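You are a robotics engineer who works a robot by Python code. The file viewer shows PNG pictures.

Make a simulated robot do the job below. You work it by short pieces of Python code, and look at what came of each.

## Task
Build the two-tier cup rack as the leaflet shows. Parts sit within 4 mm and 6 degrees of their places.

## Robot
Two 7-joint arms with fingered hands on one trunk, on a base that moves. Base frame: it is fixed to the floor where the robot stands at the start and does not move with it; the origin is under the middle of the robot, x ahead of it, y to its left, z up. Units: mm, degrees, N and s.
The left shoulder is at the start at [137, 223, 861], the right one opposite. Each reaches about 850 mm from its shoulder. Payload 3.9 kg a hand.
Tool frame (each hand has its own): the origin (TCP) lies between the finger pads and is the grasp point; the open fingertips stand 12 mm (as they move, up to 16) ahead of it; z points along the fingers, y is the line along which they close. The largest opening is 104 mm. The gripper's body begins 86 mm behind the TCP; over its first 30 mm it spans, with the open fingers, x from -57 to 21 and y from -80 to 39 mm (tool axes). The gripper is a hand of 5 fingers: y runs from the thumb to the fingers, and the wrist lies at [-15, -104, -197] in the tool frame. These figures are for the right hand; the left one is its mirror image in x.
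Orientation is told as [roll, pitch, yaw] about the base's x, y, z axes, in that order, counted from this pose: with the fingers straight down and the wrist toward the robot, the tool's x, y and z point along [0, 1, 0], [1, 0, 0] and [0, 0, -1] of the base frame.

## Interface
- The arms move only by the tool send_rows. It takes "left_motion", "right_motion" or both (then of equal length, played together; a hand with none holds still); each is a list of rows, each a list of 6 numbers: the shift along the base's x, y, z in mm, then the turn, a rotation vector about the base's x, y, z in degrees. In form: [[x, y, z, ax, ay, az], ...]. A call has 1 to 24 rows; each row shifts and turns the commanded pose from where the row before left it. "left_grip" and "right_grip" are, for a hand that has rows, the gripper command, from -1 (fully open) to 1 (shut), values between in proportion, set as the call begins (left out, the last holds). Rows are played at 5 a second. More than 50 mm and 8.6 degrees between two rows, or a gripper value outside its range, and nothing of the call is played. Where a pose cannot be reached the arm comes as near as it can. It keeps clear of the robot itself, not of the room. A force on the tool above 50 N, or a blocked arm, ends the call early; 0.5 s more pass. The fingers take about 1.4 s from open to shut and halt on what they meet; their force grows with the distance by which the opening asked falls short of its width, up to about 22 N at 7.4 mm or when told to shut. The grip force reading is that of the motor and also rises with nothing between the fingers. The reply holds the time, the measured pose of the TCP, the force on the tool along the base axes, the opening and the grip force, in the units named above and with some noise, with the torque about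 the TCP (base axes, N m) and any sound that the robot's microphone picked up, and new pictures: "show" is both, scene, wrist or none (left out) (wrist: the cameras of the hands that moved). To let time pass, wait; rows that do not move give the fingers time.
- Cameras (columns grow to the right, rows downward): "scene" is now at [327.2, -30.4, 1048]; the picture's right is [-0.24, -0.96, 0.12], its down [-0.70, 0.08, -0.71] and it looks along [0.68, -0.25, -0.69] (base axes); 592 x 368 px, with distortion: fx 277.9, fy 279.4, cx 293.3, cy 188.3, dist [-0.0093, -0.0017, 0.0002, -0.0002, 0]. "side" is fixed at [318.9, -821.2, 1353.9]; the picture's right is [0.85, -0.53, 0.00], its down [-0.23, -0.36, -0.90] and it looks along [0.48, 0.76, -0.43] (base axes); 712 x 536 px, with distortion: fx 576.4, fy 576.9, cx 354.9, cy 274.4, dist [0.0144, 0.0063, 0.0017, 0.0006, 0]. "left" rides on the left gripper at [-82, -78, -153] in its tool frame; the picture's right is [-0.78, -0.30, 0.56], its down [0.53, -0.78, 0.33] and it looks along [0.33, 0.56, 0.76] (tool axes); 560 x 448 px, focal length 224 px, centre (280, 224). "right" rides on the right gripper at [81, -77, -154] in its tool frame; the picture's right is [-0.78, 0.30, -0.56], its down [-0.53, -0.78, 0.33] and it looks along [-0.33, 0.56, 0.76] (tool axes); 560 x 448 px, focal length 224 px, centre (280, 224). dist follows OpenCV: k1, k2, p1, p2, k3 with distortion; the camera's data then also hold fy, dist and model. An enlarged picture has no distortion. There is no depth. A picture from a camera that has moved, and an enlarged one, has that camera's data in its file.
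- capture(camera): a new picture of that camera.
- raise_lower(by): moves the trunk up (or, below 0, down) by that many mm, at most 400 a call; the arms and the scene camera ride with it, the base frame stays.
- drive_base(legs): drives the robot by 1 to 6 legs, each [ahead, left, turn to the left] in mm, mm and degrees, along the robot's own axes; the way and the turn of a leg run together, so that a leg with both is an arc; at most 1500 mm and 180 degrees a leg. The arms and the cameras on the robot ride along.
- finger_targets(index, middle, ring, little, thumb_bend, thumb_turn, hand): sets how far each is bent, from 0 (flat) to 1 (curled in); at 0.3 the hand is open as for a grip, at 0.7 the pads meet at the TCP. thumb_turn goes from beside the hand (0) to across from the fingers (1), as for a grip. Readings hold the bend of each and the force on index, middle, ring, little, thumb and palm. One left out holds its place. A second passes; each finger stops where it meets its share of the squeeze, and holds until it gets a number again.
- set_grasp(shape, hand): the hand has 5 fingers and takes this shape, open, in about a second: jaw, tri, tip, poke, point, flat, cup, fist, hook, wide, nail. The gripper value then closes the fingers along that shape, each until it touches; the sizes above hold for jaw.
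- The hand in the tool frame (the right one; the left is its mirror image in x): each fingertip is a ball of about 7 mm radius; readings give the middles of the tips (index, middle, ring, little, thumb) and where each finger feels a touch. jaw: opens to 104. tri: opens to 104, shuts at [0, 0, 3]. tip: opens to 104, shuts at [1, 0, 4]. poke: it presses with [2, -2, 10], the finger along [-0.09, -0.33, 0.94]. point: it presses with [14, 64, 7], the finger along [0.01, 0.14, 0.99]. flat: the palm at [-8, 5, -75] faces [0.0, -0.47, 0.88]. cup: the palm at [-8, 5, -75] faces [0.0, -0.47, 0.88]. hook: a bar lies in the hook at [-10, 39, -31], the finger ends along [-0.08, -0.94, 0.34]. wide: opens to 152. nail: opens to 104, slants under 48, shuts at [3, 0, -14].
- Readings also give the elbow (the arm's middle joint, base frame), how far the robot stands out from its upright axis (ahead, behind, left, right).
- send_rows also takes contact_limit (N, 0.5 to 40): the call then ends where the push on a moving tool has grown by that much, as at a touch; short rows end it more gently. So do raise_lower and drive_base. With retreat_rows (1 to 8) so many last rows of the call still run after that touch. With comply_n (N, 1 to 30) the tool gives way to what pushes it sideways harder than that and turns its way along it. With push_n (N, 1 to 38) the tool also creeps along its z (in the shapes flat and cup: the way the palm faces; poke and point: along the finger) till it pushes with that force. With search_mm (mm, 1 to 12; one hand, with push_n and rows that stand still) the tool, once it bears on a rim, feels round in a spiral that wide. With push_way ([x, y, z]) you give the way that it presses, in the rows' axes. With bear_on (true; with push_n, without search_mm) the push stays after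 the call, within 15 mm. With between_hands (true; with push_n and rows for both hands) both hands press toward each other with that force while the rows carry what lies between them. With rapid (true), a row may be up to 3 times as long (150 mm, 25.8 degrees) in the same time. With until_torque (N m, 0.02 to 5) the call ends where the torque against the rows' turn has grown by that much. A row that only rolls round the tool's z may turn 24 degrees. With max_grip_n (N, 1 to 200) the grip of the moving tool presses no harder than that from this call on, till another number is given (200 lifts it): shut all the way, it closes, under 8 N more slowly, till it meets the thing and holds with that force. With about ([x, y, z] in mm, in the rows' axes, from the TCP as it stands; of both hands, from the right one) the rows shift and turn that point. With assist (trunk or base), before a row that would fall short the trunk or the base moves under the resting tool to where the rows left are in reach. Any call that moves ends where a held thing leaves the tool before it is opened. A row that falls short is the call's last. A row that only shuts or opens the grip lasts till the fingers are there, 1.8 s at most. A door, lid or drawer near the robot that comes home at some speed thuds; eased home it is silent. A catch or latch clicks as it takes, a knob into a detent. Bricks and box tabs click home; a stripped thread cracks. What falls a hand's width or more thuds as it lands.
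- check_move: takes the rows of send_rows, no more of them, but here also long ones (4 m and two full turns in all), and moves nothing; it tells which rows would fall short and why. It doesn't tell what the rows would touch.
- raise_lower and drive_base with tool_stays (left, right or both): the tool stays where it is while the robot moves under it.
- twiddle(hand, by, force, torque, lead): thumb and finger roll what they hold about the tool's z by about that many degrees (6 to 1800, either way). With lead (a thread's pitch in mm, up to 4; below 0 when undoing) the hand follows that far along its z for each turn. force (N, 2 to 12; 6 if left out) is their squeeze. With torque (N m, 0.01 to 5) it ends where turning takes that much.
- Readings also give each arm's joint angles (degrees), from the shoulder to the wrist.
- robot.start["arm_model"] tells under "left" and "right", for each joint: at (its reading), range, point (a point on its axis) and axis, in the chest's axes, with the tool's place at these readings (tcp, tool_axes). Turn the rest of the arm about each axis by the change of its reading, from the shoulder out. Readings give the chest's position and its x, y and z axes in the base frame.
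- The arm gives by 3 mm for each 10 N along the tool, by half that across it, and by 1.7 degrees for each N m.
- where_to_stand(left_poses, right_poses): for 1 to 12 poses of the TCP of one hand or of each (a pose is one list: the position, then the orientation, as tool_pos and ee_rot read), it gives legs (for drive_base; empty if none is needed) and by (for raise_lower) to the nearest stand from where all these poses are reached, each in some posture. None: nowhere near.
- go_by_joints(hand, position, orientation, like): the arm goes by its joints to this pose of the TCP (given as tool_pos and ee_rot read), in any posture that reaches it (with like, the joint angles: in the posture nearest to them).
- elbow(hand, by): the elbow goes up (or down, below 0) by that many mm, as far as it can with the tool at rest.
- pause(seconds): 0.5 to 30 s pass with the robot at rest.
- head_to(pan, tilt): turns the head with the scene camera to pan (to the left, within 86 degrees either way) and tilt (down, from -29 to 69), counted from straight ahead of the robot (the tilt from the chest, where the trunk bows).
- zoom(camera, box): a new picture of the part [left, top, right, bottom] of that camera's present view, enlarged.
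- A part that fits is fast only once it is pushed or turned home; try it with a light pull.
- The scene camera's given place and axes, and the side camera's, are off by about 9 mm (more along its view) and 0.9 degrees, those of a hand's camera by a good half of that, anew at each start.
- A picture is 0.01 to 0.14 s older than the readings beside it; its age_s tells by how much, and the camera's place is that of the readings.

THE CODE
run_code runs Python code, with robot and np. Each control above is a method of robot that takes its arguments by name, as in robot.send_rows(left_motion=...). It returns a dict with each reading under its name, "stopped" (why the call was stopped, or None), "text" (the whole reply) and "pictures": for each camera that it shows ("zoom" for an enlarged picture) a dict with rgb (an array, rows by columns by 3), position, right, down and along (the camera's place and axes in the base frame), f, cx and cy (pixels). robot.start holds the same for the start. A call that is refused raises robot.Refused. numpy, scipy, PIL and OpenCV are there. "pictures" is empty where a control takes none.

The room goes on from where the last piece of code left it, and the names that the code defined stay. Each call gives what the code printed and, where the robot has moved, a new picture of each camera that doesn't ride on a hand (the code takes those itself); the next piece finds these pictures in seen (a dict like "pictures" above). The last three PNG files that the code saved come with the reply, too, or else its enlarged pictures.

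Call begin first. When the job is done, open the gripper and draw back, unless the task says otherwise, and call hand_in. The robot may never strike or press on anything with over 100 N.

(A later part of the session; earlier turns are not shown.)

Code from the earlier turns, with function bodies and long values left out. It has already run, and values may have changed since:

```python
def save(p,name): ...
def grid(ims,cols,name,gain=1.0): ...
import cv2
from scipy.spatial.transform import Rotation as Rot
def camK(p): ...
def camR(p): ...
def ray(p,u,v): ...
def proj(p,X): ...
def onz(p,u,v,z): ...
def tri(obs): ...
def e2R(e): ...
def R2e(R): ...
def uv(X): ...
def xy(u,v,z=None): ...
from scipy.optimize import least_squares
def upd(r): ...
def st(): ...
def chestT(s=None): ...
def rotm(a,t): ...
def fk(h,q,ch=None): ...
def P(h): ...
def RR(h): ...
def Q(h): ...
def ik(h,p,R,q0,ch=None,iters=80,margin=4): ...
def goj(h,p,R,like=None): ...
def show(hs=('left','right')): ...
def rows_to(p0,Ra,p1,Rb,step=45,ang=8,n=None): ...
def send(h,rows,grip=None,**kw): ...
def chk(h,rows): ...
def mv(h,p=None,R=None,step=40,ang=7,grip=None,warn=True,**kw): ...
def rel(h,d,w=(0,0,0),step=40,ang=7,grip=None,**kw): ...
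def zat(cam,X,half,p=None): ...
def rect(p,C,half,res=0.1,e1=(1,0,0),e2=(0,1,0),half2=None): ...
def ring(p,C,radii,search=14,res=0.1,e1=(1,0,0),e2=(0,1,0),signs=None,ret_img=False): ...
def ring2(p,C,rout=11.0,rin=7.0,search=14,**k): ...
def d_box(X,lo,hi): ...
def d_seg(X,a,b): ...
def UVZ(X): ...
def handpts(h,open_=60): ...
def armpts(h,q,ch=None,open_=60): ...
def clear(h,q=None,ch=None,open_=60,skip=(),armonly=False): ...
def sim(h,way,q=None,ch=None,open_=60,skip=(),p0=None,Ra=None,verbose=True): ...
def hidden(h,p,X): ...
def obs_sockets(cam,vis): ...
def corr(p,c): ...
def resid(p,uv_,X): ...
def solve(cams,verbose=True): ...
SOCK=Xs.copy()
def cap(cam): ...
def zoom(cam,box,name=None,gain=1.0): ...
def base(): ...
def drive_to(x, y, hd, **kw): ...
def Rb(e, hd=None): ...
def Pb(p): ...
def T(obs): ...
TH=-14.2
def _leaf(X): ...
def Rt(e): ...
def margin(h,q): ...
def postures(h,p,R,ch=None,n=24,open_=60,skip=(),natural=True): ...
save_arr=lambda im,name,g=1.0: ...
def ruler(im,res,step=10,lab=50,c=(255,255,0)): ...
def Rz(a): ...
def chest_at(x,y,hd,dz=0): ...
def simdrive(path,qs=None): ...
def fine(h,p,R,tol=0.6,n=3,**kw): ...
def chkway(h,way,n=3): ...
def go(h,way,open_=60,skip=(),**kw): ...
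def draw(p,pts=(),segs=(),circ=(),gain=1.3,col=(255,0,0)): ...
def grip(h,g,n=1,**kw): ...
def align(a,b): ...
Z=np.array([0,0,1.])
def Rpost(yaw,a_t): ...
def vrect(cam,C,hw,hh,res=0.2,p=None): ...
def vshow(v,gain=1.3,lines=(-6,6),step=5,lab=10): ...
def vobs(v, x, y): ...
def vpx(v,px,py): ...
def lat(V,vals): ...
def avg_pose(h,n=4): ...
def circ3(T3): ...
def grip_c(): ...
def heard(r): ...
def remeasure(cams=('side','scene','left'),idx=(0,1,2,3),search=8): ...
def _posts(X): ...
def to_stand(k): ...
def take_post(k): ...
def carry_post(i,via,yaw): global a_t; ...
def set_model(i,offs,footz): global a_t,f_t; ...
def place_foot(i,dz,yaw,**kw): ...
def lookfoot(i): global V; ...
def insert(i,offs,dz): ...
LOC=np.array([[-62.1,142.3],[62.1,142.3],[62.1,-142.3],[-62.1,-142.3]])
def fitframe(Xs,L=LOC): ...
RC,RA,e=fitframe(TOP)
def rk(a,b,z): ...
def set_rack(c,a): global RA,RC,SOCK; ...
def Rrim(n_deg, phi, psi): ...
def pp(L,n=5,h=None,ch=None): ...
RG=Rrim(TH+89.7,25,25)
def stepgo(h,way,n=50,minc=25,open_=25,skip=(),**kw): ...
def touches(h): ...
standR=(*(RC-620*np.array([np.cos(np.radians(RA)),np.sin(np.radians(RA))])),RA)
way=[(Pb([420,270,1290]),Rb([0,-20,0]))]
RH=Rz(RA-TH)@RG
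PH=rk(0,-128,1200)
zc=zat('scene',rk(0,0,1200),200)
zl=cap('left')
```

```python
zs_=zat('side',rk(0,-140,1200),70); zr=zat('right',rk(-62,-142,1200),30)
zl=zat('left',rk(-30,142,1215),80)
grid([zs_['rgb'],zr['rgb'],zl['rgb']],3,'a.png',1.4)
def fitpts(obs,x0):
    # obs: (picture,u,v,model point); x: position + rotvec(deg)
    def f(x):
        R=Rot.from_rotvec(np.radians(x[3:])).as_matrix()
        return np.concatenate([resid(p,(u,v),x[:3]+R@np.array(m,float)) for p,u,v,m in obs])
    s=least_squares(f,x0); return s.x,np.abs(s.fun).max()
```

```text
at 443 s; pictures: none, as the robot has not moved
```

View /workdir/runs/start0/a.png

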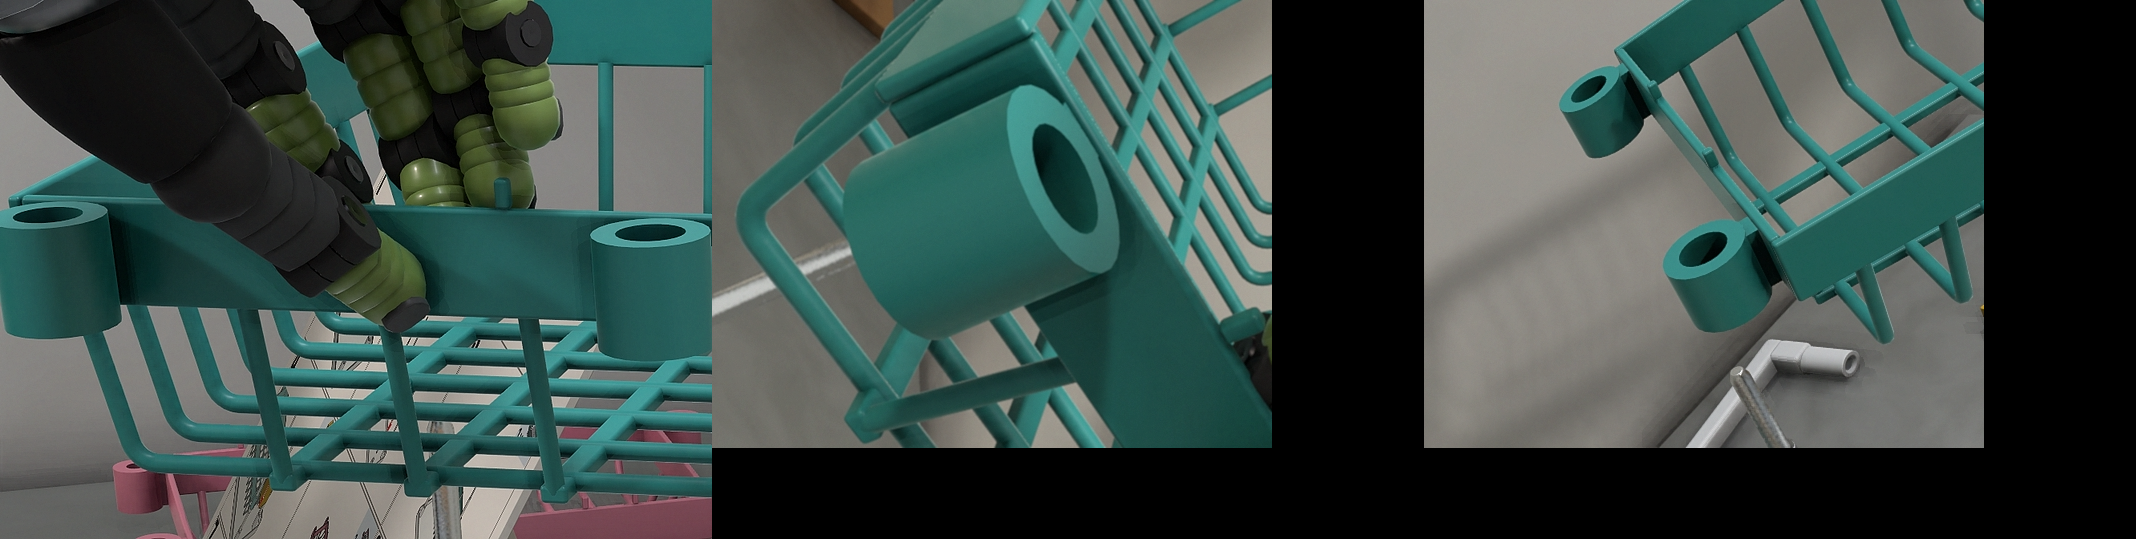

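```python
L3=np.c_[LOC,np.zeros(4)]
x,e=fitpts([(zc,66,192,L3[0]),(zc,118,111,L3[1]),(zc,518,226,L3[3]),(zs_,48,214,L3[3]),(zs_,650,232,L3[2]),(zl,165,88,L3[1]),(zl,279,248,L3[0]),(zr,352,179,L3[3])],np.r_[rk(0,0,1210),0,0,RA])
def x2T(x): return x[:3].copy(),Rot.from_rotvec(np.radians(x[3:])).as_matrix()
def inrack(X): return Rz(-RA)@(np.asarray(X)-np.r_[RC,0])
def report(t,R):
    e=Rot.from_matrix(Rz(-RA)@R).as_euler('xyz',degrees=True)
    print('basket in rack frame',inrack(t),'roll(a) pitch(b) yaw',e)
    print('  lug bottoms off',[(inrack(t+R@(l-[0,0,22]))-l).round(1).tolist() for l in L3])
tB,RB=x2T(x); print(e); report(tB,RB)
BM=dict(rin=6.8,rout=11.5,A=77.8,B=127.5,h=22,hl=22,t=3)
def basket_edges(cpos,bm):
    pts=[];tan=[]
    th=np.linspace(0,2*np.pi,28,endpoint=False); cs=np.c_[np.cos(th),np.sin(th),0*th]; ts=np.c_[-np.sin(th),np.cos(th),0*th]
    above=cpos[2]>4
    for l in L3:
        d=cpos-l; dh=np.r_[d[:2],0]; dist=np.linalg.norm(dh); dh/=dist
        if above:
            for r_ in(bm['rout'],bm['rin']):
                m=np.ones(len(th),bool) if r_==bm['rin'] else (cs[:,1]*np.sign(l[1])>-0.85)
                pts+=list(l+r_*cs[m]); tan+=list(ts[m])
        m=(cs@dh>0.2)&(cs[:,1]*np.sign(l[1])>-0.6)
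        if cpos[1]*np.sign(l[1])>60:
            pts+=list(l+bm['rout']*cs[m]-[0,0,bm['hl']]); tan+=list(ts[m])
        s=np.cross(Z,dh)
        for sg in(-1,1):
            n=sg*s
            if n[1]*np.sign(l[1])>-0.3:
                for zz in(-4,-8,-12,-16,-19): pts.append(l+bm['rout']*n+[0,0,zz]); tan.append(Z)
    A,B,h,t=bm['A'],bm['B'],bm['h'],bm['t']
    for sg in(-1,1):
        out=cpos[0]*sg>A
        for b in np.linspace(-115,115,24):
            pts.append([sg*(A-t if out else A),b,0]); tan.append([0,1,0])
            pts.append([sg*(A if out else A-t),b,-h]); tan.append([0,1,0])
        out=cpos[1]*sg>B
        for a in(-44,-38,-18,-12,-6,6,12,18,38,44):
            pts.append([a,sg*(B-t if out else B),0]); tan.append([1,0,0])
            pts.append([a,sg*(B if out else B-t),-h]); tan.append([1,0,0])
    return np.array(pts,float),np.array(tan,float)
def prep(p):
    if '_g' not in p:
        im=np.log(np.asarray(p['rgb']).astype(np.float32)+10); p['_g']=cv2.GaussianBlur(im,(0,0),0.8)
    return p['_g']
def track(pics,t,R,edges,ranges=(4,3,2,1.5,1,1),mask=None,prior=(10,4),verbose=False):
    t0,R0_=t.copy(),R.copy()
    for rg in ranges:
        J=[];r=[];Wt=[]
        for p in pics:
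            g=prep(p); H,W=g.shape[:2]
            pts,tan=edges(R.T@(p['position']-t)); X=pts@R.T+t; Tn=tan@R.T
            Rc=camR(p); dep=(X-p['position'])@Rc[:,2]; ok=dep>20
            X,Tn,dep=X[ok],Tn[ok],dep[ok]
            if not len(X): continue
            q=proj(p,X); q2=proj(p,X+0.1*Tn); d=q2-q; L=np.linalg.norm(d,axis=1); n=np.c_[-d[:,1],d[:,0]]/np.maximum(L,1e-9)[:,None]
            sc=p['f']/dep  # px per mm
            ok=(q[:,0]>6)&(q[:,0]<W-6)&(q[:,1]>6)&(q[:,1]<H-6)&(L/0.1/sc>0.2)
            X,q,n,sc=X[ok],q[ok],n[ok],sc[ok]
            if not len(X): continue
            s=np.linspace(-1,1,41); off=s[None,:]*np.maximum(rg*sc,2)[:,None]
            def samp(o):
                mx=(q[:,0,None]+n[:,0,None]*o).astype(np.float32); my=(q[:,1,None]+n[:,1,None]*o).astype(np.float32)
                return cv2.remap(g,mx,my,cv2.INTER_LINEAR,borderMode=cv2.BORDER_REPLICATE)
            a=samp(off-1);b=samp(off+1); gm=np.linalg.norm(a-b,axis=2)
            if mask is not None: gm=gm*np.maximum(mask(np.exp(samp(off-2.5))-10),mask(np.exp(samp(off+2.5))-10))
            gs=np.sqrt(gm)*(1-0.35*s[None,:]**2); k=gs.argmax(1); ii=np.arange(len(k)); o=off[ii,k]; good=(gm[ii,k]>0.08)&(k>0)&(k<40)
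            Jx=np.stack([((proj(p,X+0.1*np.eye(3)[j])-q)*n).sum(1)/0.1 for j in range(3)],1)
            Jw=np.cross(X-t,Jx)*np.pi/180
            sig=np.hypot(0.7/sc,0.25)
            J.append((np.c_[Jx,Jw]/sc[:,None])[good]); r.append((o/sc)[good]); Wt.append((1/sig)[good])
        J=np.concatenate(J);r=np.concatenate(r);Wt=np.concatenate(Wt); dx=np.zeros(6)
        cur=np.r_[t-t0,np.degrees(Rot.from_matrix(R@R0_.T).as_rotvec())]; Pm=np.diag([1/prior[0]**2]*3+[1/prior[1]**2]*3)
        for it in range(8):
            e=r-J@dx; w=Wt**2/(1+(e/(0.3*rg+0.15))**2)**2
            dx=np.linalg.solve(J.T@(J*w[:,None])+Pm,J.T@(w*r)-Pm@cur)
        t=t+dx[:3]; R=Rot.from_rotvec(np.radians(dx[3:])).as_matrix()@R
        e=r-J@dx
    if verbose: print('edge fit: n',len(e),'median',round(float(np.median(np.abs(e))),2))
    return t,R
def teal(c): return ((c[...,1]>1.35*c[...,0]+2)&(c[...,2]>1.25*c[...,0]+2)).astype(np.float32)
def drawm(p,t,R,edges,gain=1.4):
    im=np.clip(p['rgb'].astype(float)*gain,0,255).astype(np.uint8).copy()
    pts,_=edges(R.T@(p['position']-t)); X=pts@R.T+t; X=X[(X-p['position'])@camR(p)[:,2]>20]
    for q in proj(p,X):
        if abs(q[0])<3000 and abs(q[1])<3000: cv2.circle(im,(int(round(q[0]*8)),int(round(q[1]*8))),8,(255,255,0),-1,cv2.LINE_AA,3)
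    return im
EG=lambda c:basket_edges(c,BM)
pics=[zc,zs_,zl,zr]
tB,RB=track(pics,tB,RB,EG,mask=teal,verbose=True); report(tB,RB)
grid([drawm(p,tB,RB,EG) for p in pics],2,'a.png')
```

```text
1.0923054788925302
basket in rack frame [  13.26   -1.14 1211.33] roll(a) pitch(b) yaw [ 0.66 -1.12 -5.5 ]
  lug bottoms off [[27.6, 4.4, 1189.8], [27.0, -7.5, 1192.2], [-0.2, -6.2, 1188.9], [0.4, 5.7, 1186.5]]
edge fit: n 661 median 0.25
basket in rack frame [  13.26   -1.33 1211.41] roll(a) pitch(b) yaw [ 0.64 -1.12 -5.33]
  lug bottoms off [[27.2, 4.0, 1189.8], [26.6, -7.5, 1192.2], [0.2, -6.3, 1189.0], [0.8, 5.3, 1186.6]]
at 443 s; pictures: a.png
```

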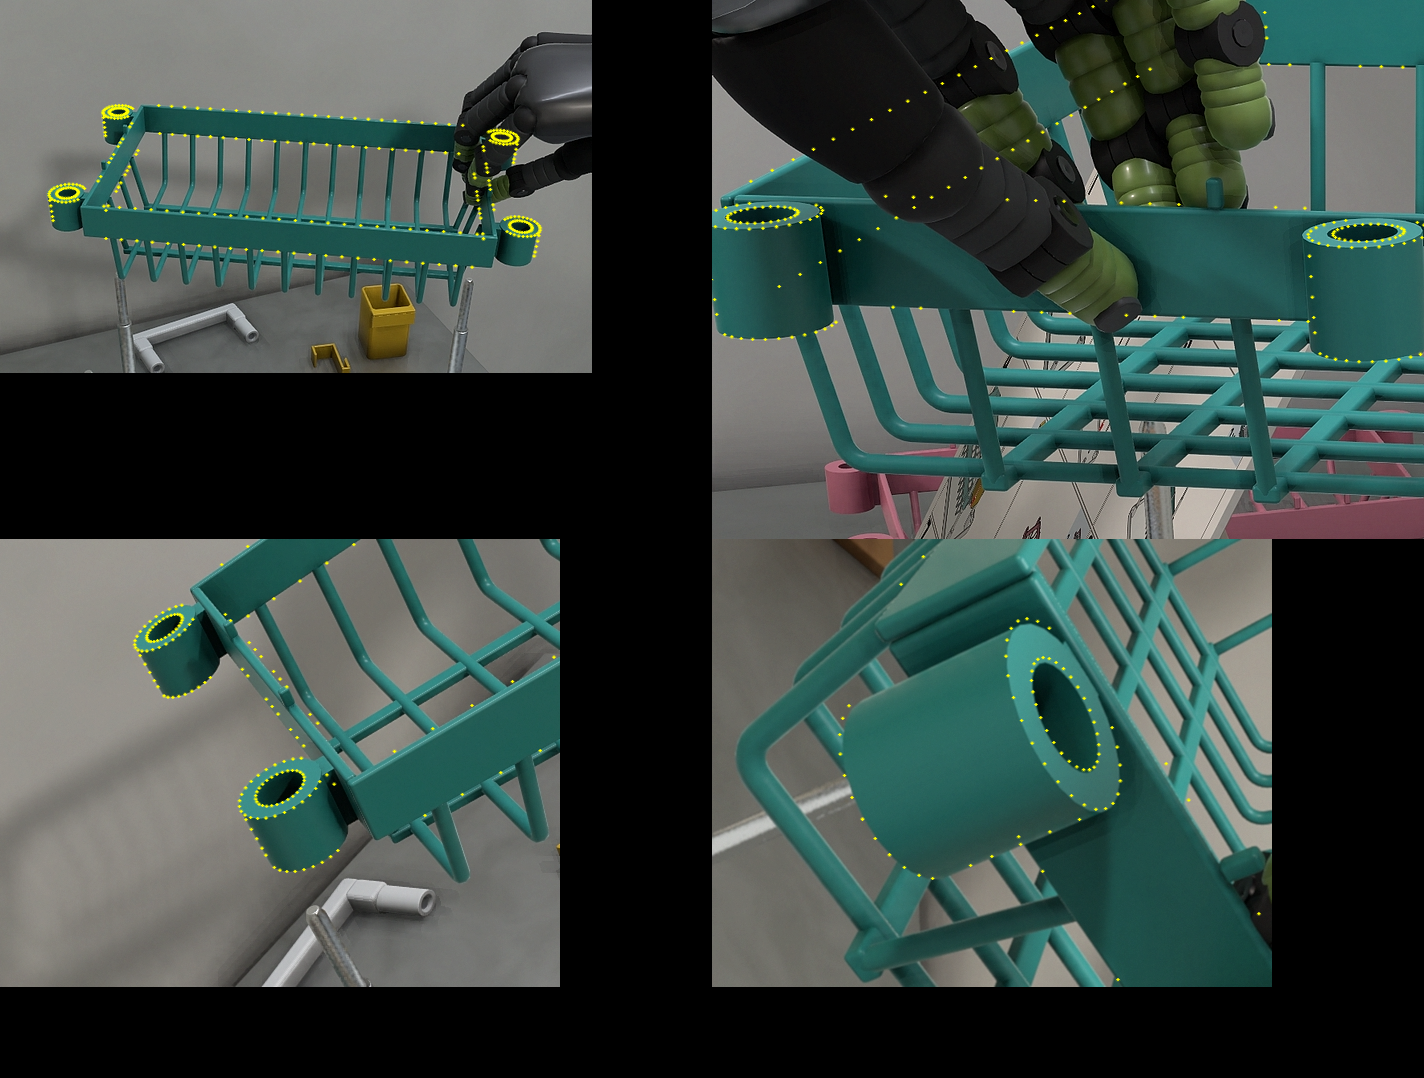

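```python
HOLD='right'
def bind():
    global tHB,RHB
    tHB=RR(HOLD).T@(tB-P(HOLD)); RHB=RR(HOLD).T@RB
def predict(): return P(HOLD)+RR(HOLD)@tHB,RR(HOLD)@RHB
def measure(cams=('scene','side','left'),edges=None,mask=None,name='a.png',rng_=(4,3,2,1.5,1,1)):
    global tB,RB,PICS
    edges=edges or EG; mask=mask or teal
    t,R=predict(); PICS=[]
    for cam in cams:
        w=cap(cam); H,W=w['rgb'].shape[:2]
        for b in(142,-142):
            X=t+R@np.array([0,b*0.93,-15.]); dep=(X-w['position'])@camR(w)[:,2]
            if dep<40: continue
            u,v=proj(w,X)[0]
            if 10<u<W-10 and 10<v<H-10: PICS.append(zat(cam,X,105,w))
    tB,RB=track(PICS,t,R,edges,ranges=rng_,mask=mask,verbose=True); report(tB,RB)
    print('  moved in hand',(tB-t).round(1),np.degrees(Rot.from_matrix(RB@R.T).as_rotvec()).round(2)); bind()
    if name: grid([cv2.resize(drawm(p,tB,RB,edges),(560,int(560*p['rgb'].shape[0]/p['rgb'].shape[1]))) for p in PICS],3,name)
def move_basket(a,b,z,e=(0,0,0),step=8,ang=1.0,**kw):
    Rt_=Rz(RA)@Rot.from_euler('xyz',e,degrees=True).as_matrix(); tt=rk(a,b,z)
    Rh=Rt_@RHB.T; ph=tt-Rh@tHB
    r=send(HOLD,rows_to(P(HOLD),RR(HOLD),ph,Rh,step,ang),**kw); upd(robot.pause(seconds=1.0)); return r
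bind()
move_basket(0,0,1165)
# left camera as an observer of the left end
Rl=Rb([0,-10,-15],RA); pl=rk(-120,270,1215)
sim('left',[(pl,Rl)],open_=28)
if chkway('left',[(pl,Rl)]): mv('left',pl,Rl)
st(); r=upd(robot.head_to(pan=0,tilt=33)); st()
measure()
```

```text
sim left err 0.0 q [ 128.   63. -114.  109.   84.  -54.   35.] {}
check: every row is in reach
  off by [-3.71 -0.82 -1.  ] 0.3
edge fit: n 894 median 0.18
basket in rack frame [  -0.01    1.62 1163.03] roll(a) pitch(b) yaw [ 0.09 -0.15 -0.66]
  lug bottoms off [[1.7, 2.4, 1141.1], [1.7, 0.9, 1141.4], [-1.6, 1.0, 1141.0], [-1.6, 2.4, 1140.6]]
  moved in hand [0.7 0.9 1.1] [ 0.29 -0.15 -0.6 ]
at 449 s; pictures: scene, side, a.png
```

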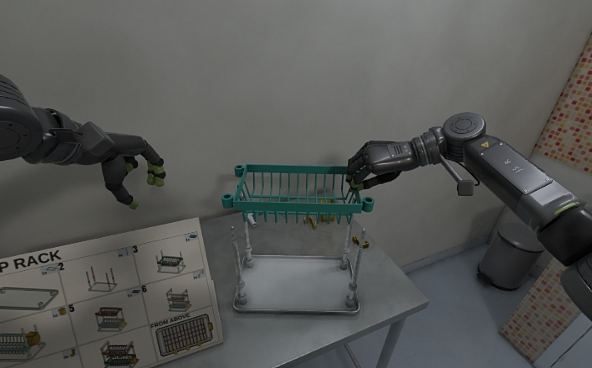

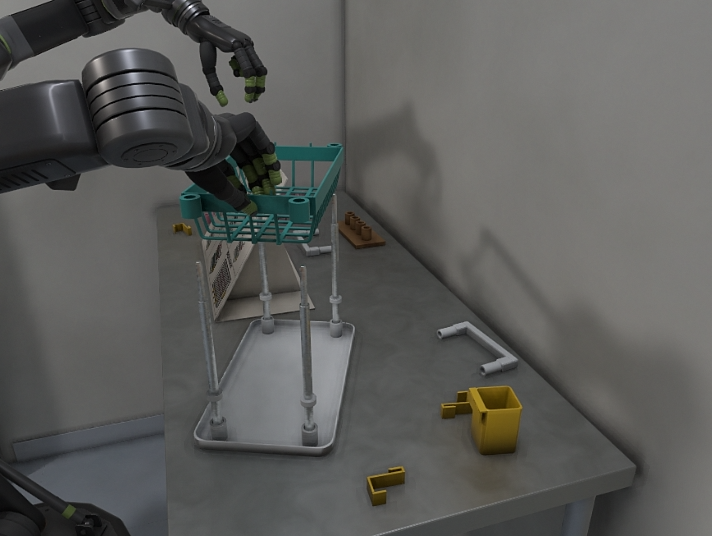

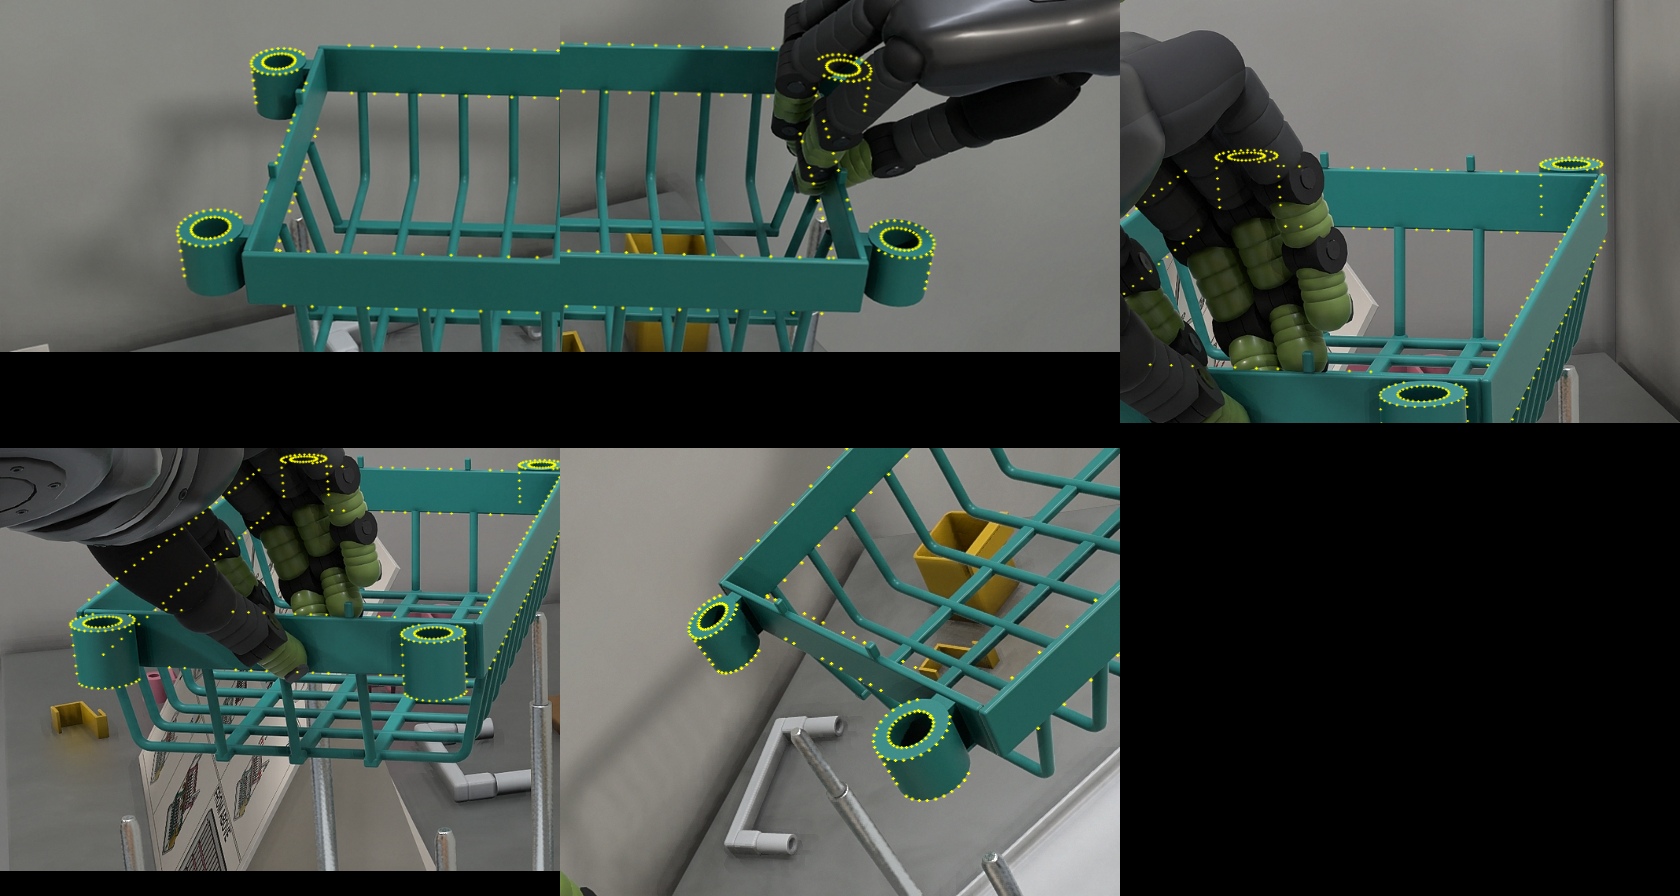

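```python
move_basket(0,0,1115,contact_limit=2)
measure(name=None)
def lugviews(zc_,views=(('scene',0),('scene',1),('scene',3),('side',3),('side',2),('side',1),('left',0),('left',1)),hh=28,lines=(-4,4),name='a.png',res=0.17):
    global VV
    VV=[vrect(c,np.r_[SOCK[i][:2],zc_],18,hh,res) for c,i in views]
    ims=[]
    for v,(c,i) in zip(VV,views):
        im=vshow(v,1.5,lines); cv2.putText(im,c+str(i),(30,45),cv2.FONT_HERSHEY_SIMPLEX,0.5,(255,255,255),1); ims.append(im)
    grid(ims,len(ims),name)
lugviews(1090)
```

```text
edge fit: n 863 median 0.2
basket in rack frame [  -1.06   -1.4  1115.5 ] roll(a) pitch(b) yaw [ 0.14 -0.04  0.43]
  lug bottoms off [[-2.1, -1.8, 1093.8], [-2.1, -0.9, 1093.9], [0.0, -0.9, 1093.2], [0.0, -1.8, 1093.1]]
  moved in hand [-0.5  1.2 -1.2] [-0.24 -0.    0.11]
at 452 s; pictures: scene, side, a.png
```

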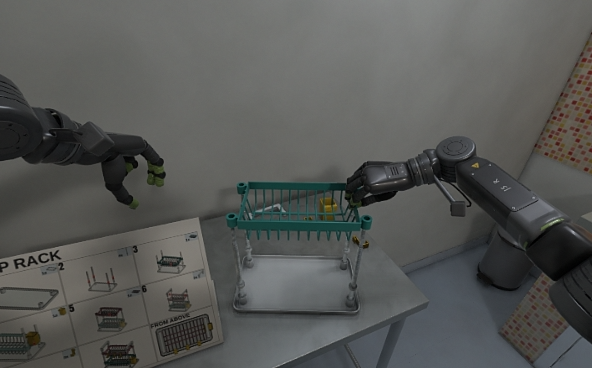

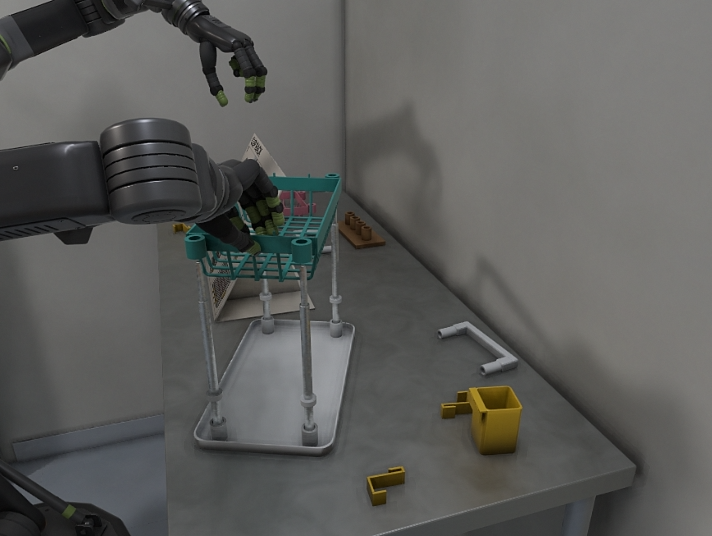

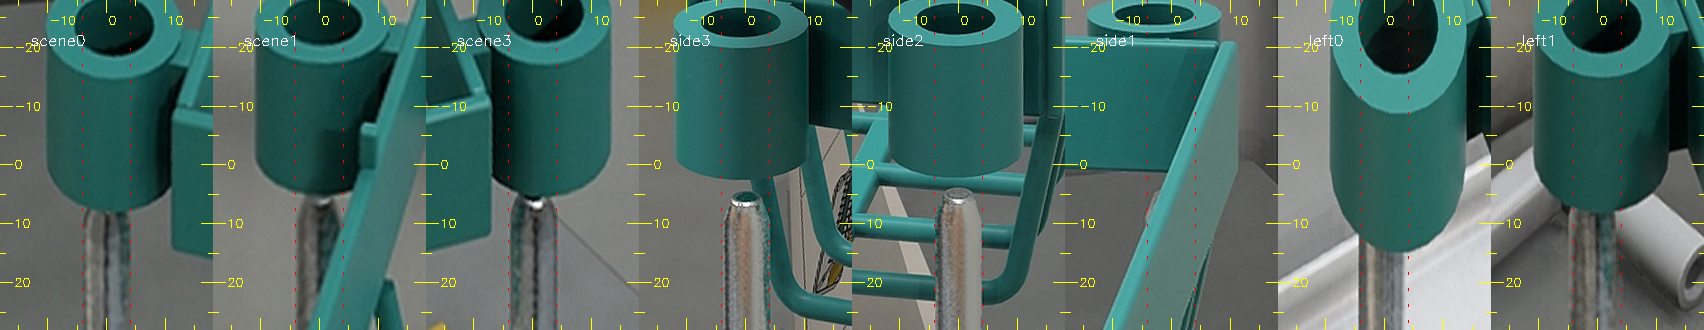

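```python
move_basket(0,0,1113,step=3)
measure(name=None)
off=np.array([inrack(tB+RB@(l-[0,0,22]))-l for l in L3])
if np.abs(off[:,:2]).max()<2.2:
    r=move_basket(0,0,1092,step=3,contact_limit=1.5); show(['right'])
    measure(name=None)
lugviews(1080)
```

```text
edge fit: n 865 median 0.19
basket in rack frame [  -0.36    0.24 1112.98] roll(a) pitch(b) yaw [-0.24 -0.   -0.13]
  lug bottoms off [[-0.0, 0.3, 1090.4], [-0.0, -0.0, 1090.4], [-0.7, 0.0, 1091.6], [-0.7, 0.3, 1091.6]]
  moved in hand [ 0.6 -0.6  0.1] [-0.03  0.06 -0.1 ]
right [ 555.2 -232.1 1083.8] [-25.7, -22.2, 68.1] F [-0.5, -0.2, -1.8] M [-0.13, 0.13, -0.02] w 0.2 gf 22.1 ff [12.3, 8.7, 2.8, 0.0, 23.6, 0.0] q [75.3, 30.2, -64.0, 48.5, -51.0, 72.7, 77.9]
edge fit: n 850 median 0.19
basket in rack frame [   0.94   -0.55 1092.61] roll(a) pitch(b) yaw [-0.18 -0.01 -0.1 ]
  lug bottoms off [[1.2, -0.5, 1070.2], [1.2, -0.7, 1070.2], [0.7, -0.7, 1071.1], [0.7, -0.5, 1071.0]]
  moved in hand [ 1.2 -1.1 -0.2] [ 0.04 -0.05  0.03]
at 457 s; pictures: scene, side, a.png
```

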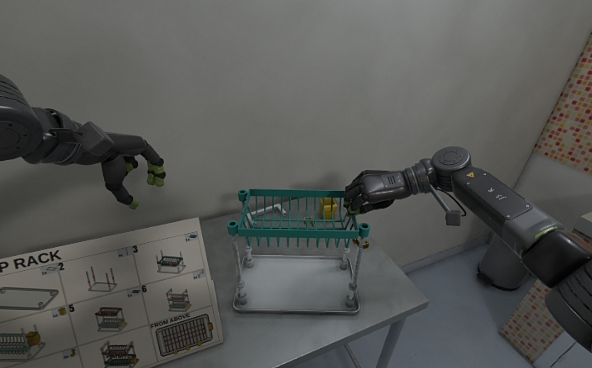

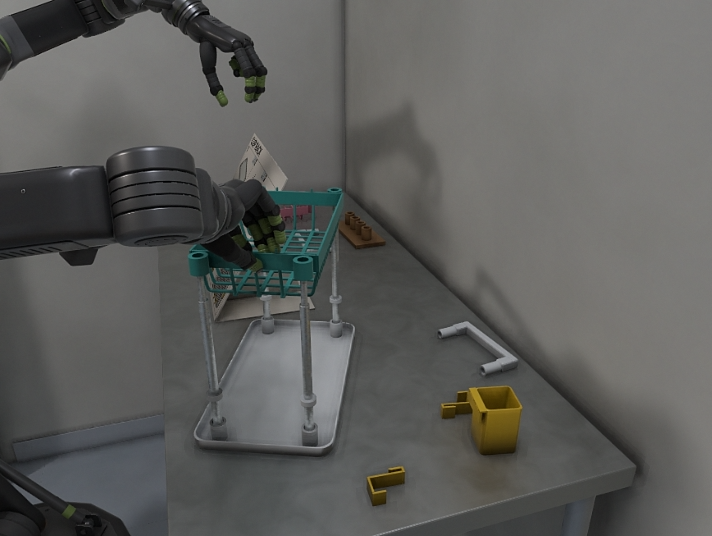

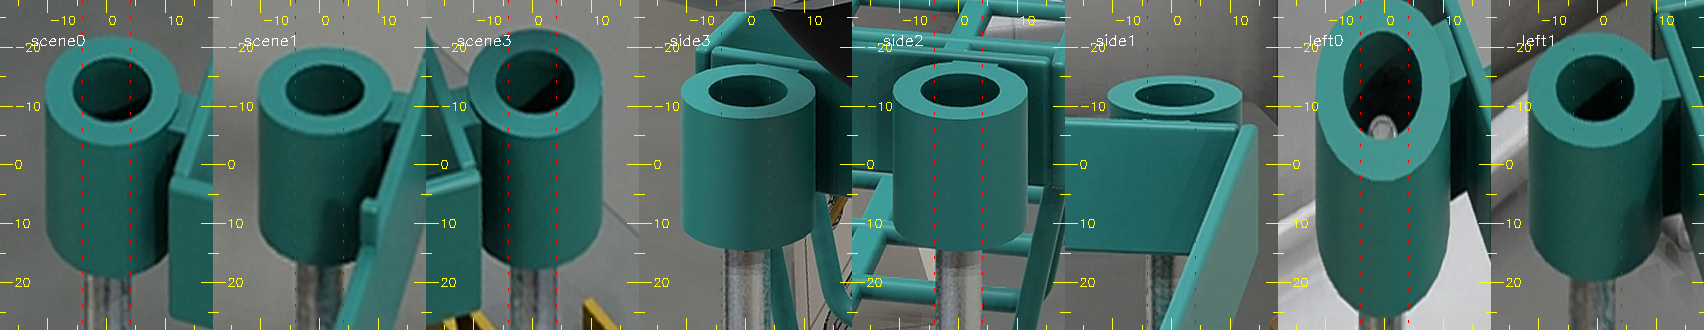

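```python
r=move_basket(0,0,1061,step=4,contact_limit=2); measure(name=None)
r=move_basket(0,0,1059,step=2); measure(name=None)
lugviews(1050,lines=(-6,6))
```

```text
edge fit: n 825 median 0.2
basket in rack frame [  -0.48    0.73 1060.4 ] roll(a) pitch(b) yaw [-0.02  0.01 -0.07]
  lug bottoms off [[-0.3, 0.8, 1038.4], [-0.3, 0.6, 1038.3], [-0.7, 0.6, 1038.4], [-0.7, 0.8, 1038.5]]
  moved in hand [-1.9  1.   0.5] [ 0.01 -0.12 -0.01]
edge fit: n 825 median 0.2
basket in rack frame [   0.01   -0.7  1058.8 ] roll(a) pitch(b) yaw [-0.05  0.   -0.07]
  lug bottoms off [[0.2, -0.6, 1036.7], [0.2, -0.8, 1036.7], [-0.2, -0.8, 1036.9], [-0.2, -0.6, 1036.9]]
  moved in hand [ 0.4 -1.2 -1.3] [-0.03  0.01  0.  ]
at 461 s; pictures: scene, side, a.png
```

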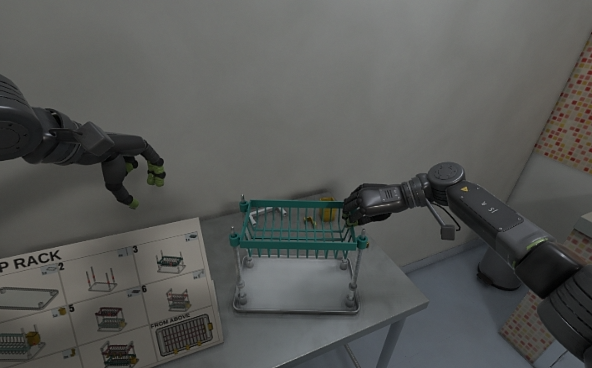

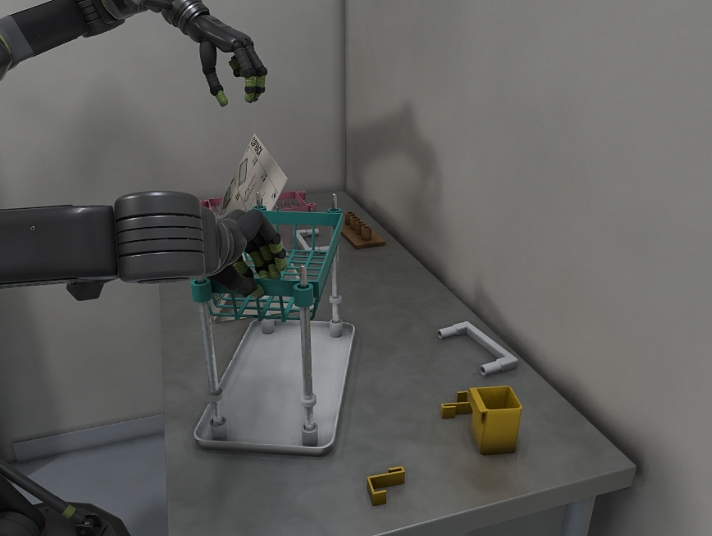

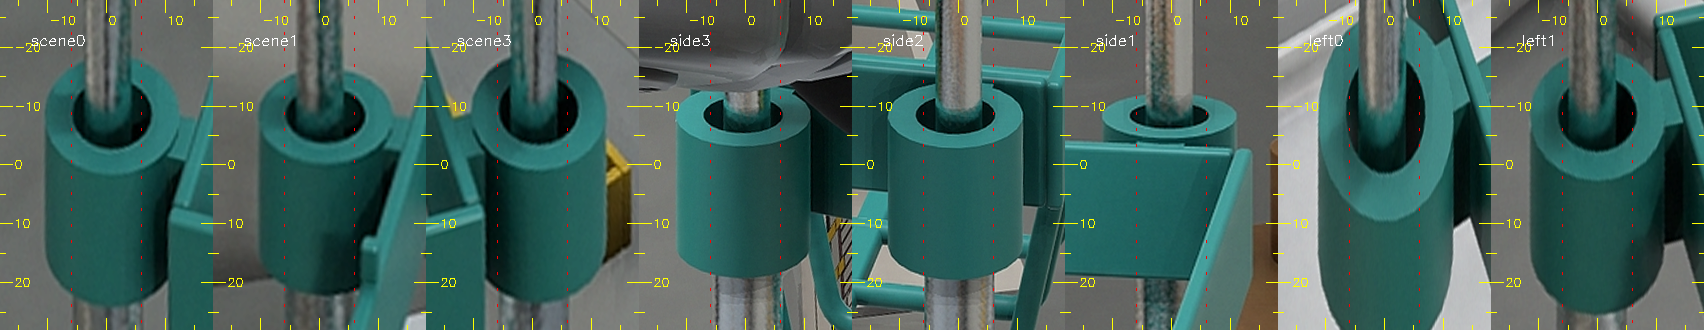

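```python
def rrel(h,d,**kw): return rel(h,Rz(RA)@np.array(d,float),**kw)
rrel('right',[0.1,0.5,-1],step=2)
r=rrel('right',[0,0,-12],step=1.5,contact_limit=1.5); upd(robot.pause(seconds=1)); show(['right'])
measure(name=None)
lugviews(1040,lines=(-6,6))
z=zat('right',rk(-62,-142,1070),60); zc=zat('scene',rk(-40,-142,1080),80)
grid([z['rgb'],zc['rgb']],2,'b.png',1.4)
```

```text
right [ 556.2 -232.1 1035.5] [-25.6, -22.3, 68.1] F [-0.5, 0.0, -1.4] M [-0.14, 0.11, -0.02] w 0.2 gf 22.0 ff [12.4, 8.8, 2.9, 0.0, 23.5, 0.0] q [71.3, 28.6, -63.8, 45.0, -50.7, 72.0, 72.4]
edge fit: n 813 median 0.2
basket in rack frame [   0.86   -0.5  1045.47] roll(a) pitch(b) yaw [0.05 0.03 0.03]
  lug bottoms off [[0.8, -0.5, 1023.6], [0.8, -0.4, 1023.6], [0.9, -0.4, 1023.3], [0.9, -0.5, 1023.4]]
  moved in hand [0.5 0.2 1.8] [ 0.1  -0.04  0.11]
at 465 s; pictures: scene, side, a.png, b.png
```

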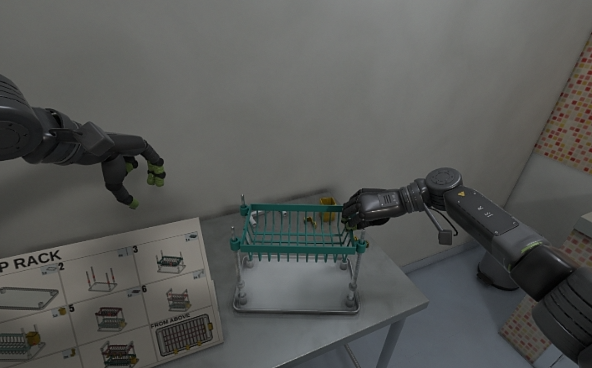

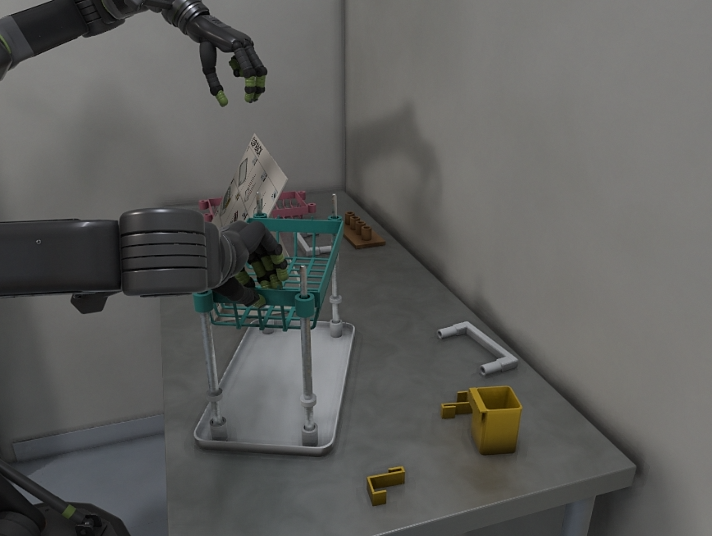

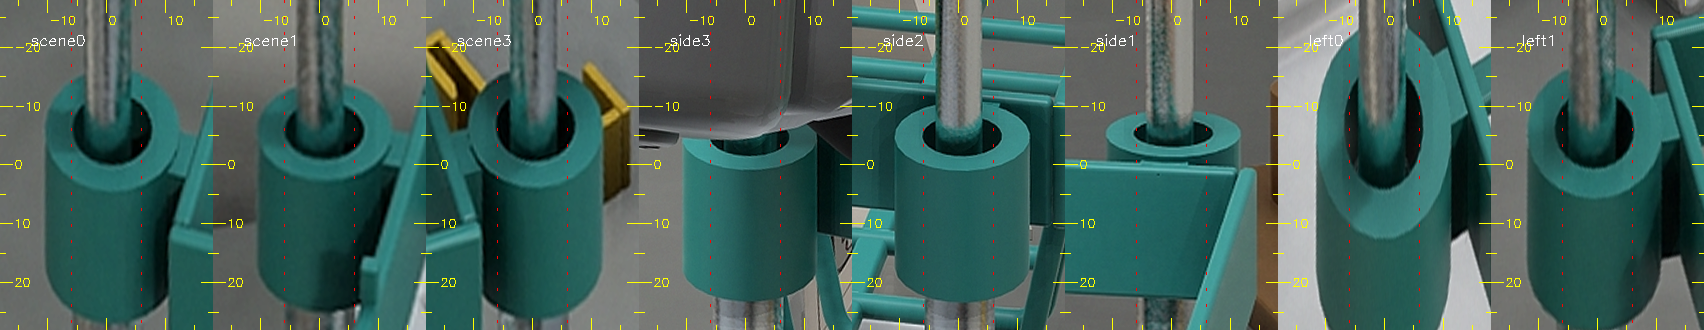

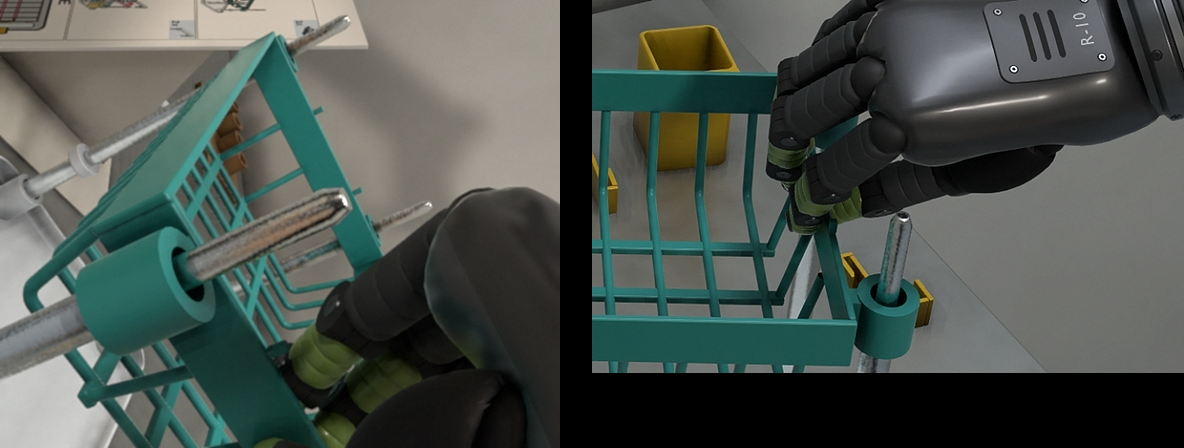

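```python
sim('right',[(P('right')-[0,0,125],RR('right'))],open_=10); chkway('right',[(P('right')-[0,0,128],RR('right'))])
r=upd(robot.head_to(pan=0,tilt=42)); st()
for zt in(1020,995,970,945,930):
    r=move_basket(0,0,zt,step=3,contact_limit=2.5); show(['right']); print(heard(r))
    measure(name=None)
    if r['stopped']: break
lugviews(tB[2]-15,lines=(-6,6),hh=35)
```

```text
sim right err 0.009 q [ 68.  11. -63.   7. -49.  80.  47.] {'table': (75, 27), 'posts': (8, 16)}
check: every row is in reach
right [ 556.9 -231.8 1011. ] [-25.6, -22.6, 68.5] F [0.3, -0.9, -0.6] M [-0.17, 0.08, 0.0] w 0.2 gf 22.1 ff [10.8, 7.4, 3.4, 0.0, 21.3, 0.0] q [69.5, 27.0, -63.6, 41.7, -50.4, 72.4, 68.8]
[]
edge fit: n 563 median 0.26
basket in rack frame [  -1.16   -0.27 1020.5 ] roll(a) pitch(b) yaw [-0.12  0.68  1.3 ]
  lug bottoms off [[-4.6, -1.8, 998.9], [-4.7, 1.1, 997.5], [1.8, 1.1, 998.1], [1.8, -1.7, 999.5]]
  moved in hand [-1.4  0.6 -1.1] [-0.02  0.73  0.87]
right [ 553.9 -229.2  984.1] [-26.6, -22.5, 67.7] F [-0.6, 0.0, -1.7] M [-0.1, 0.08, 0.06] w 0.2 gf 21.9 ff [10.9, 8.0, 3.3, 0.1, 22.7, 0.0] q [66.3, 27.6, -63.2, 43.2, -50.4, 69.3, 66.6]
[]
edge fit: n 753 median 0.25
basket in rack frame [ -5.24  -0.13 992.75] roll(a) pitch(b) yaw [ 0.42 -0.35  0.3 ]
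  lug bottoms off [[-5.9, -0.3, 971.4], [-5.9, 0.4, 972.2], [-4.3, 0.4, 970.1], [-4.3, -0.3, 969.3]]
  moved in hand [-2.1  1.5 -1.2] [ 0.24 -0.33  0.19]
right [ 559.6 -233.3  963. ] [-26.4, -22.1, 67.3] F [-1.2, 0.3, -0.4] M [-0.1, 0.12, 0.05] w 0.2 gf 22.3 ff [10.5, 8.2, 3.3, 0.1, 21.6, 0.0] q [65.9, 24.4, -63.1, 36.7, -50.4, 70.3, 62.8]
[]
edge fit: n 746 median 0.26
basket in rack frame [ -0.39   1.36 971.66] roll(a) pitch(b) yaw [ 0.25 -0.28  1.1 ]
  lug bottoms off [[-3.0, 0.2, 950.0], [-3.0, 2.6, 950.6], [2.4, 2.7, 949.3], [2.5, 0.3, 948.7]]
  moved in hand [-1.6  2.7  1. ] [ 0.2  -0.17  1.12]
right [ 556.6 -232.2  937. ] [-25.7, -22.1, 65.8] F [0.1, 1.4, -0.8] M [-0.12, 0.07, 0.06] w 0.2 gf 22.4 ff [9.9, 7.4, 4.4, 0.0, 21.1, 0.0] q [64.1, 23.2, -63.1, 34.2, -50.3, 69.3, 60.8]
[]
edge fit: n 760 median 0.22
basket in rack frame [ -1.71   0.41 945.07] roll(a) pitch(b) yaw [ 0.07 -1.93  1.1 ]
  lug bottoms off [[-3.7, -0.8, 921.2], [-3.8, 1.6, 925.4], [1.7, 1.7, 925.0], [1.8, -0.7, 920.8]]
  moved in hand [-1.   0.6 -0.3] [-1.4  -1.8   1.24]
right [ 556.4 -231.7  922. ] [-23.5, -22.2, 63.9] F [0.1, -0.8, -2.5] M [-0.15, 0.09, 0.07] w 0.2 gf 21.8 ff [9.2, 7.1, 4.5, 0.0, 20.7, 0.1] q [63.9, 21.4, -63.3, 30.2, -50.3, 70.1, 60.5]
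[]
edge fit: n 747 median 0.2
basket in rack frame [ -0.61   0.7  929.82] roll(a) pitch(b) yaw [-0.49  1.07  1.04]
  lug bottoms off [[-3.6, -0.7, 907.8], [-3.7, 1.6, 905.5], [1.6, 1.7, 907.9], [1.6, -0.6, 910.2]]
  moved in hand [-0.9  0.6  0.5] [0.41 0.93 1.01]
at 482 s; pictures: scene, side, a.png
```

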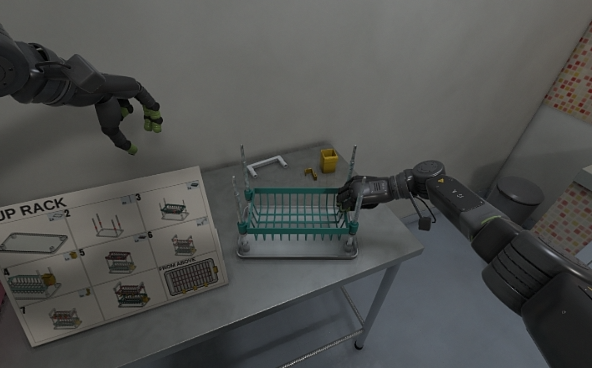

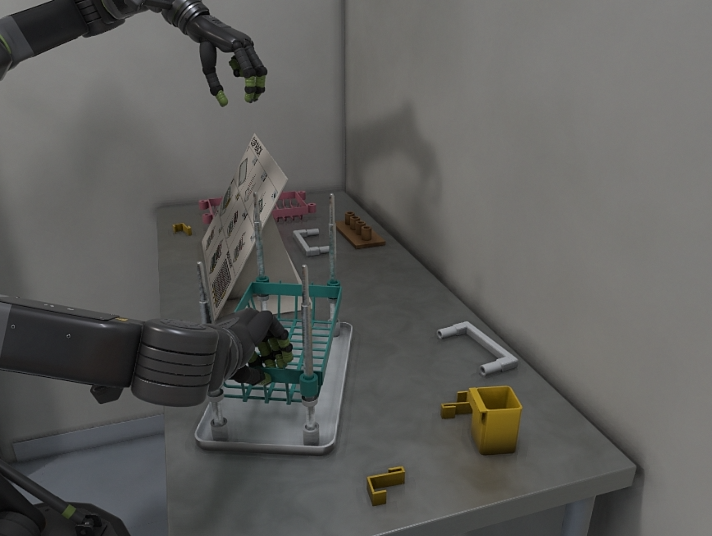

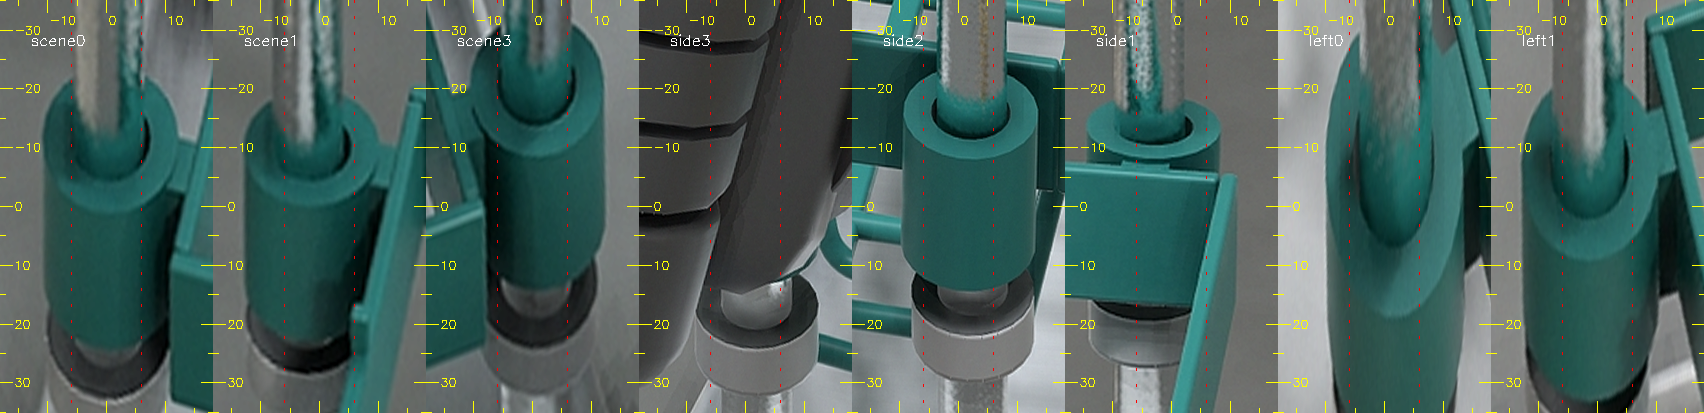

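```python
rel('right',[0,0,0],[0,0,2.0],ang=0.7)
r=rel('right',[0,0,-13],step=1.5,contact_limit=3); print(heard(r)); upd(robot.pause(seconds=1)); show(['right'])
measure(name=None)
lugviews(905,lines=(-6,6),hh=35)
```

```text
STOPPED: stopped in row 9 (right hand): the force on the tool changed by as much as was asked; the commanded pose now lies on the row's line, as far along as the tool got
[]
right [ 556.4 -232.7  911.3] [-24.0, -22.0, 66.0] F [0.0, 0.1, -0.7] M [-0.13, 0.07, 0.05] w 0.2 gf 22.6 ff [10.1, 7.1, 4.4, 0.0, 21.0, 0.0] q [65.0, 17.5, -63.1, 21.5, -50.0, 74.2, 55.2]
edge fit: n 465 median 0.28
basket in rack frame [ -5.95   1.33 918.4 ] roll(a) pitch(b) yaw [-0.89  1.16  2.72]
  lug bottoms off [[-13.1, -2.2, 895.4], [-13.3, 3.7, 892.9], [0.3, 4.1, 897.4], [0.5, -1.8, 899.9]]
  moved in hand [-0.3  2.2 -0.5] [ 0.09  0.65 -0.23]
at 486 s; pictures: scene, side, a.png
```

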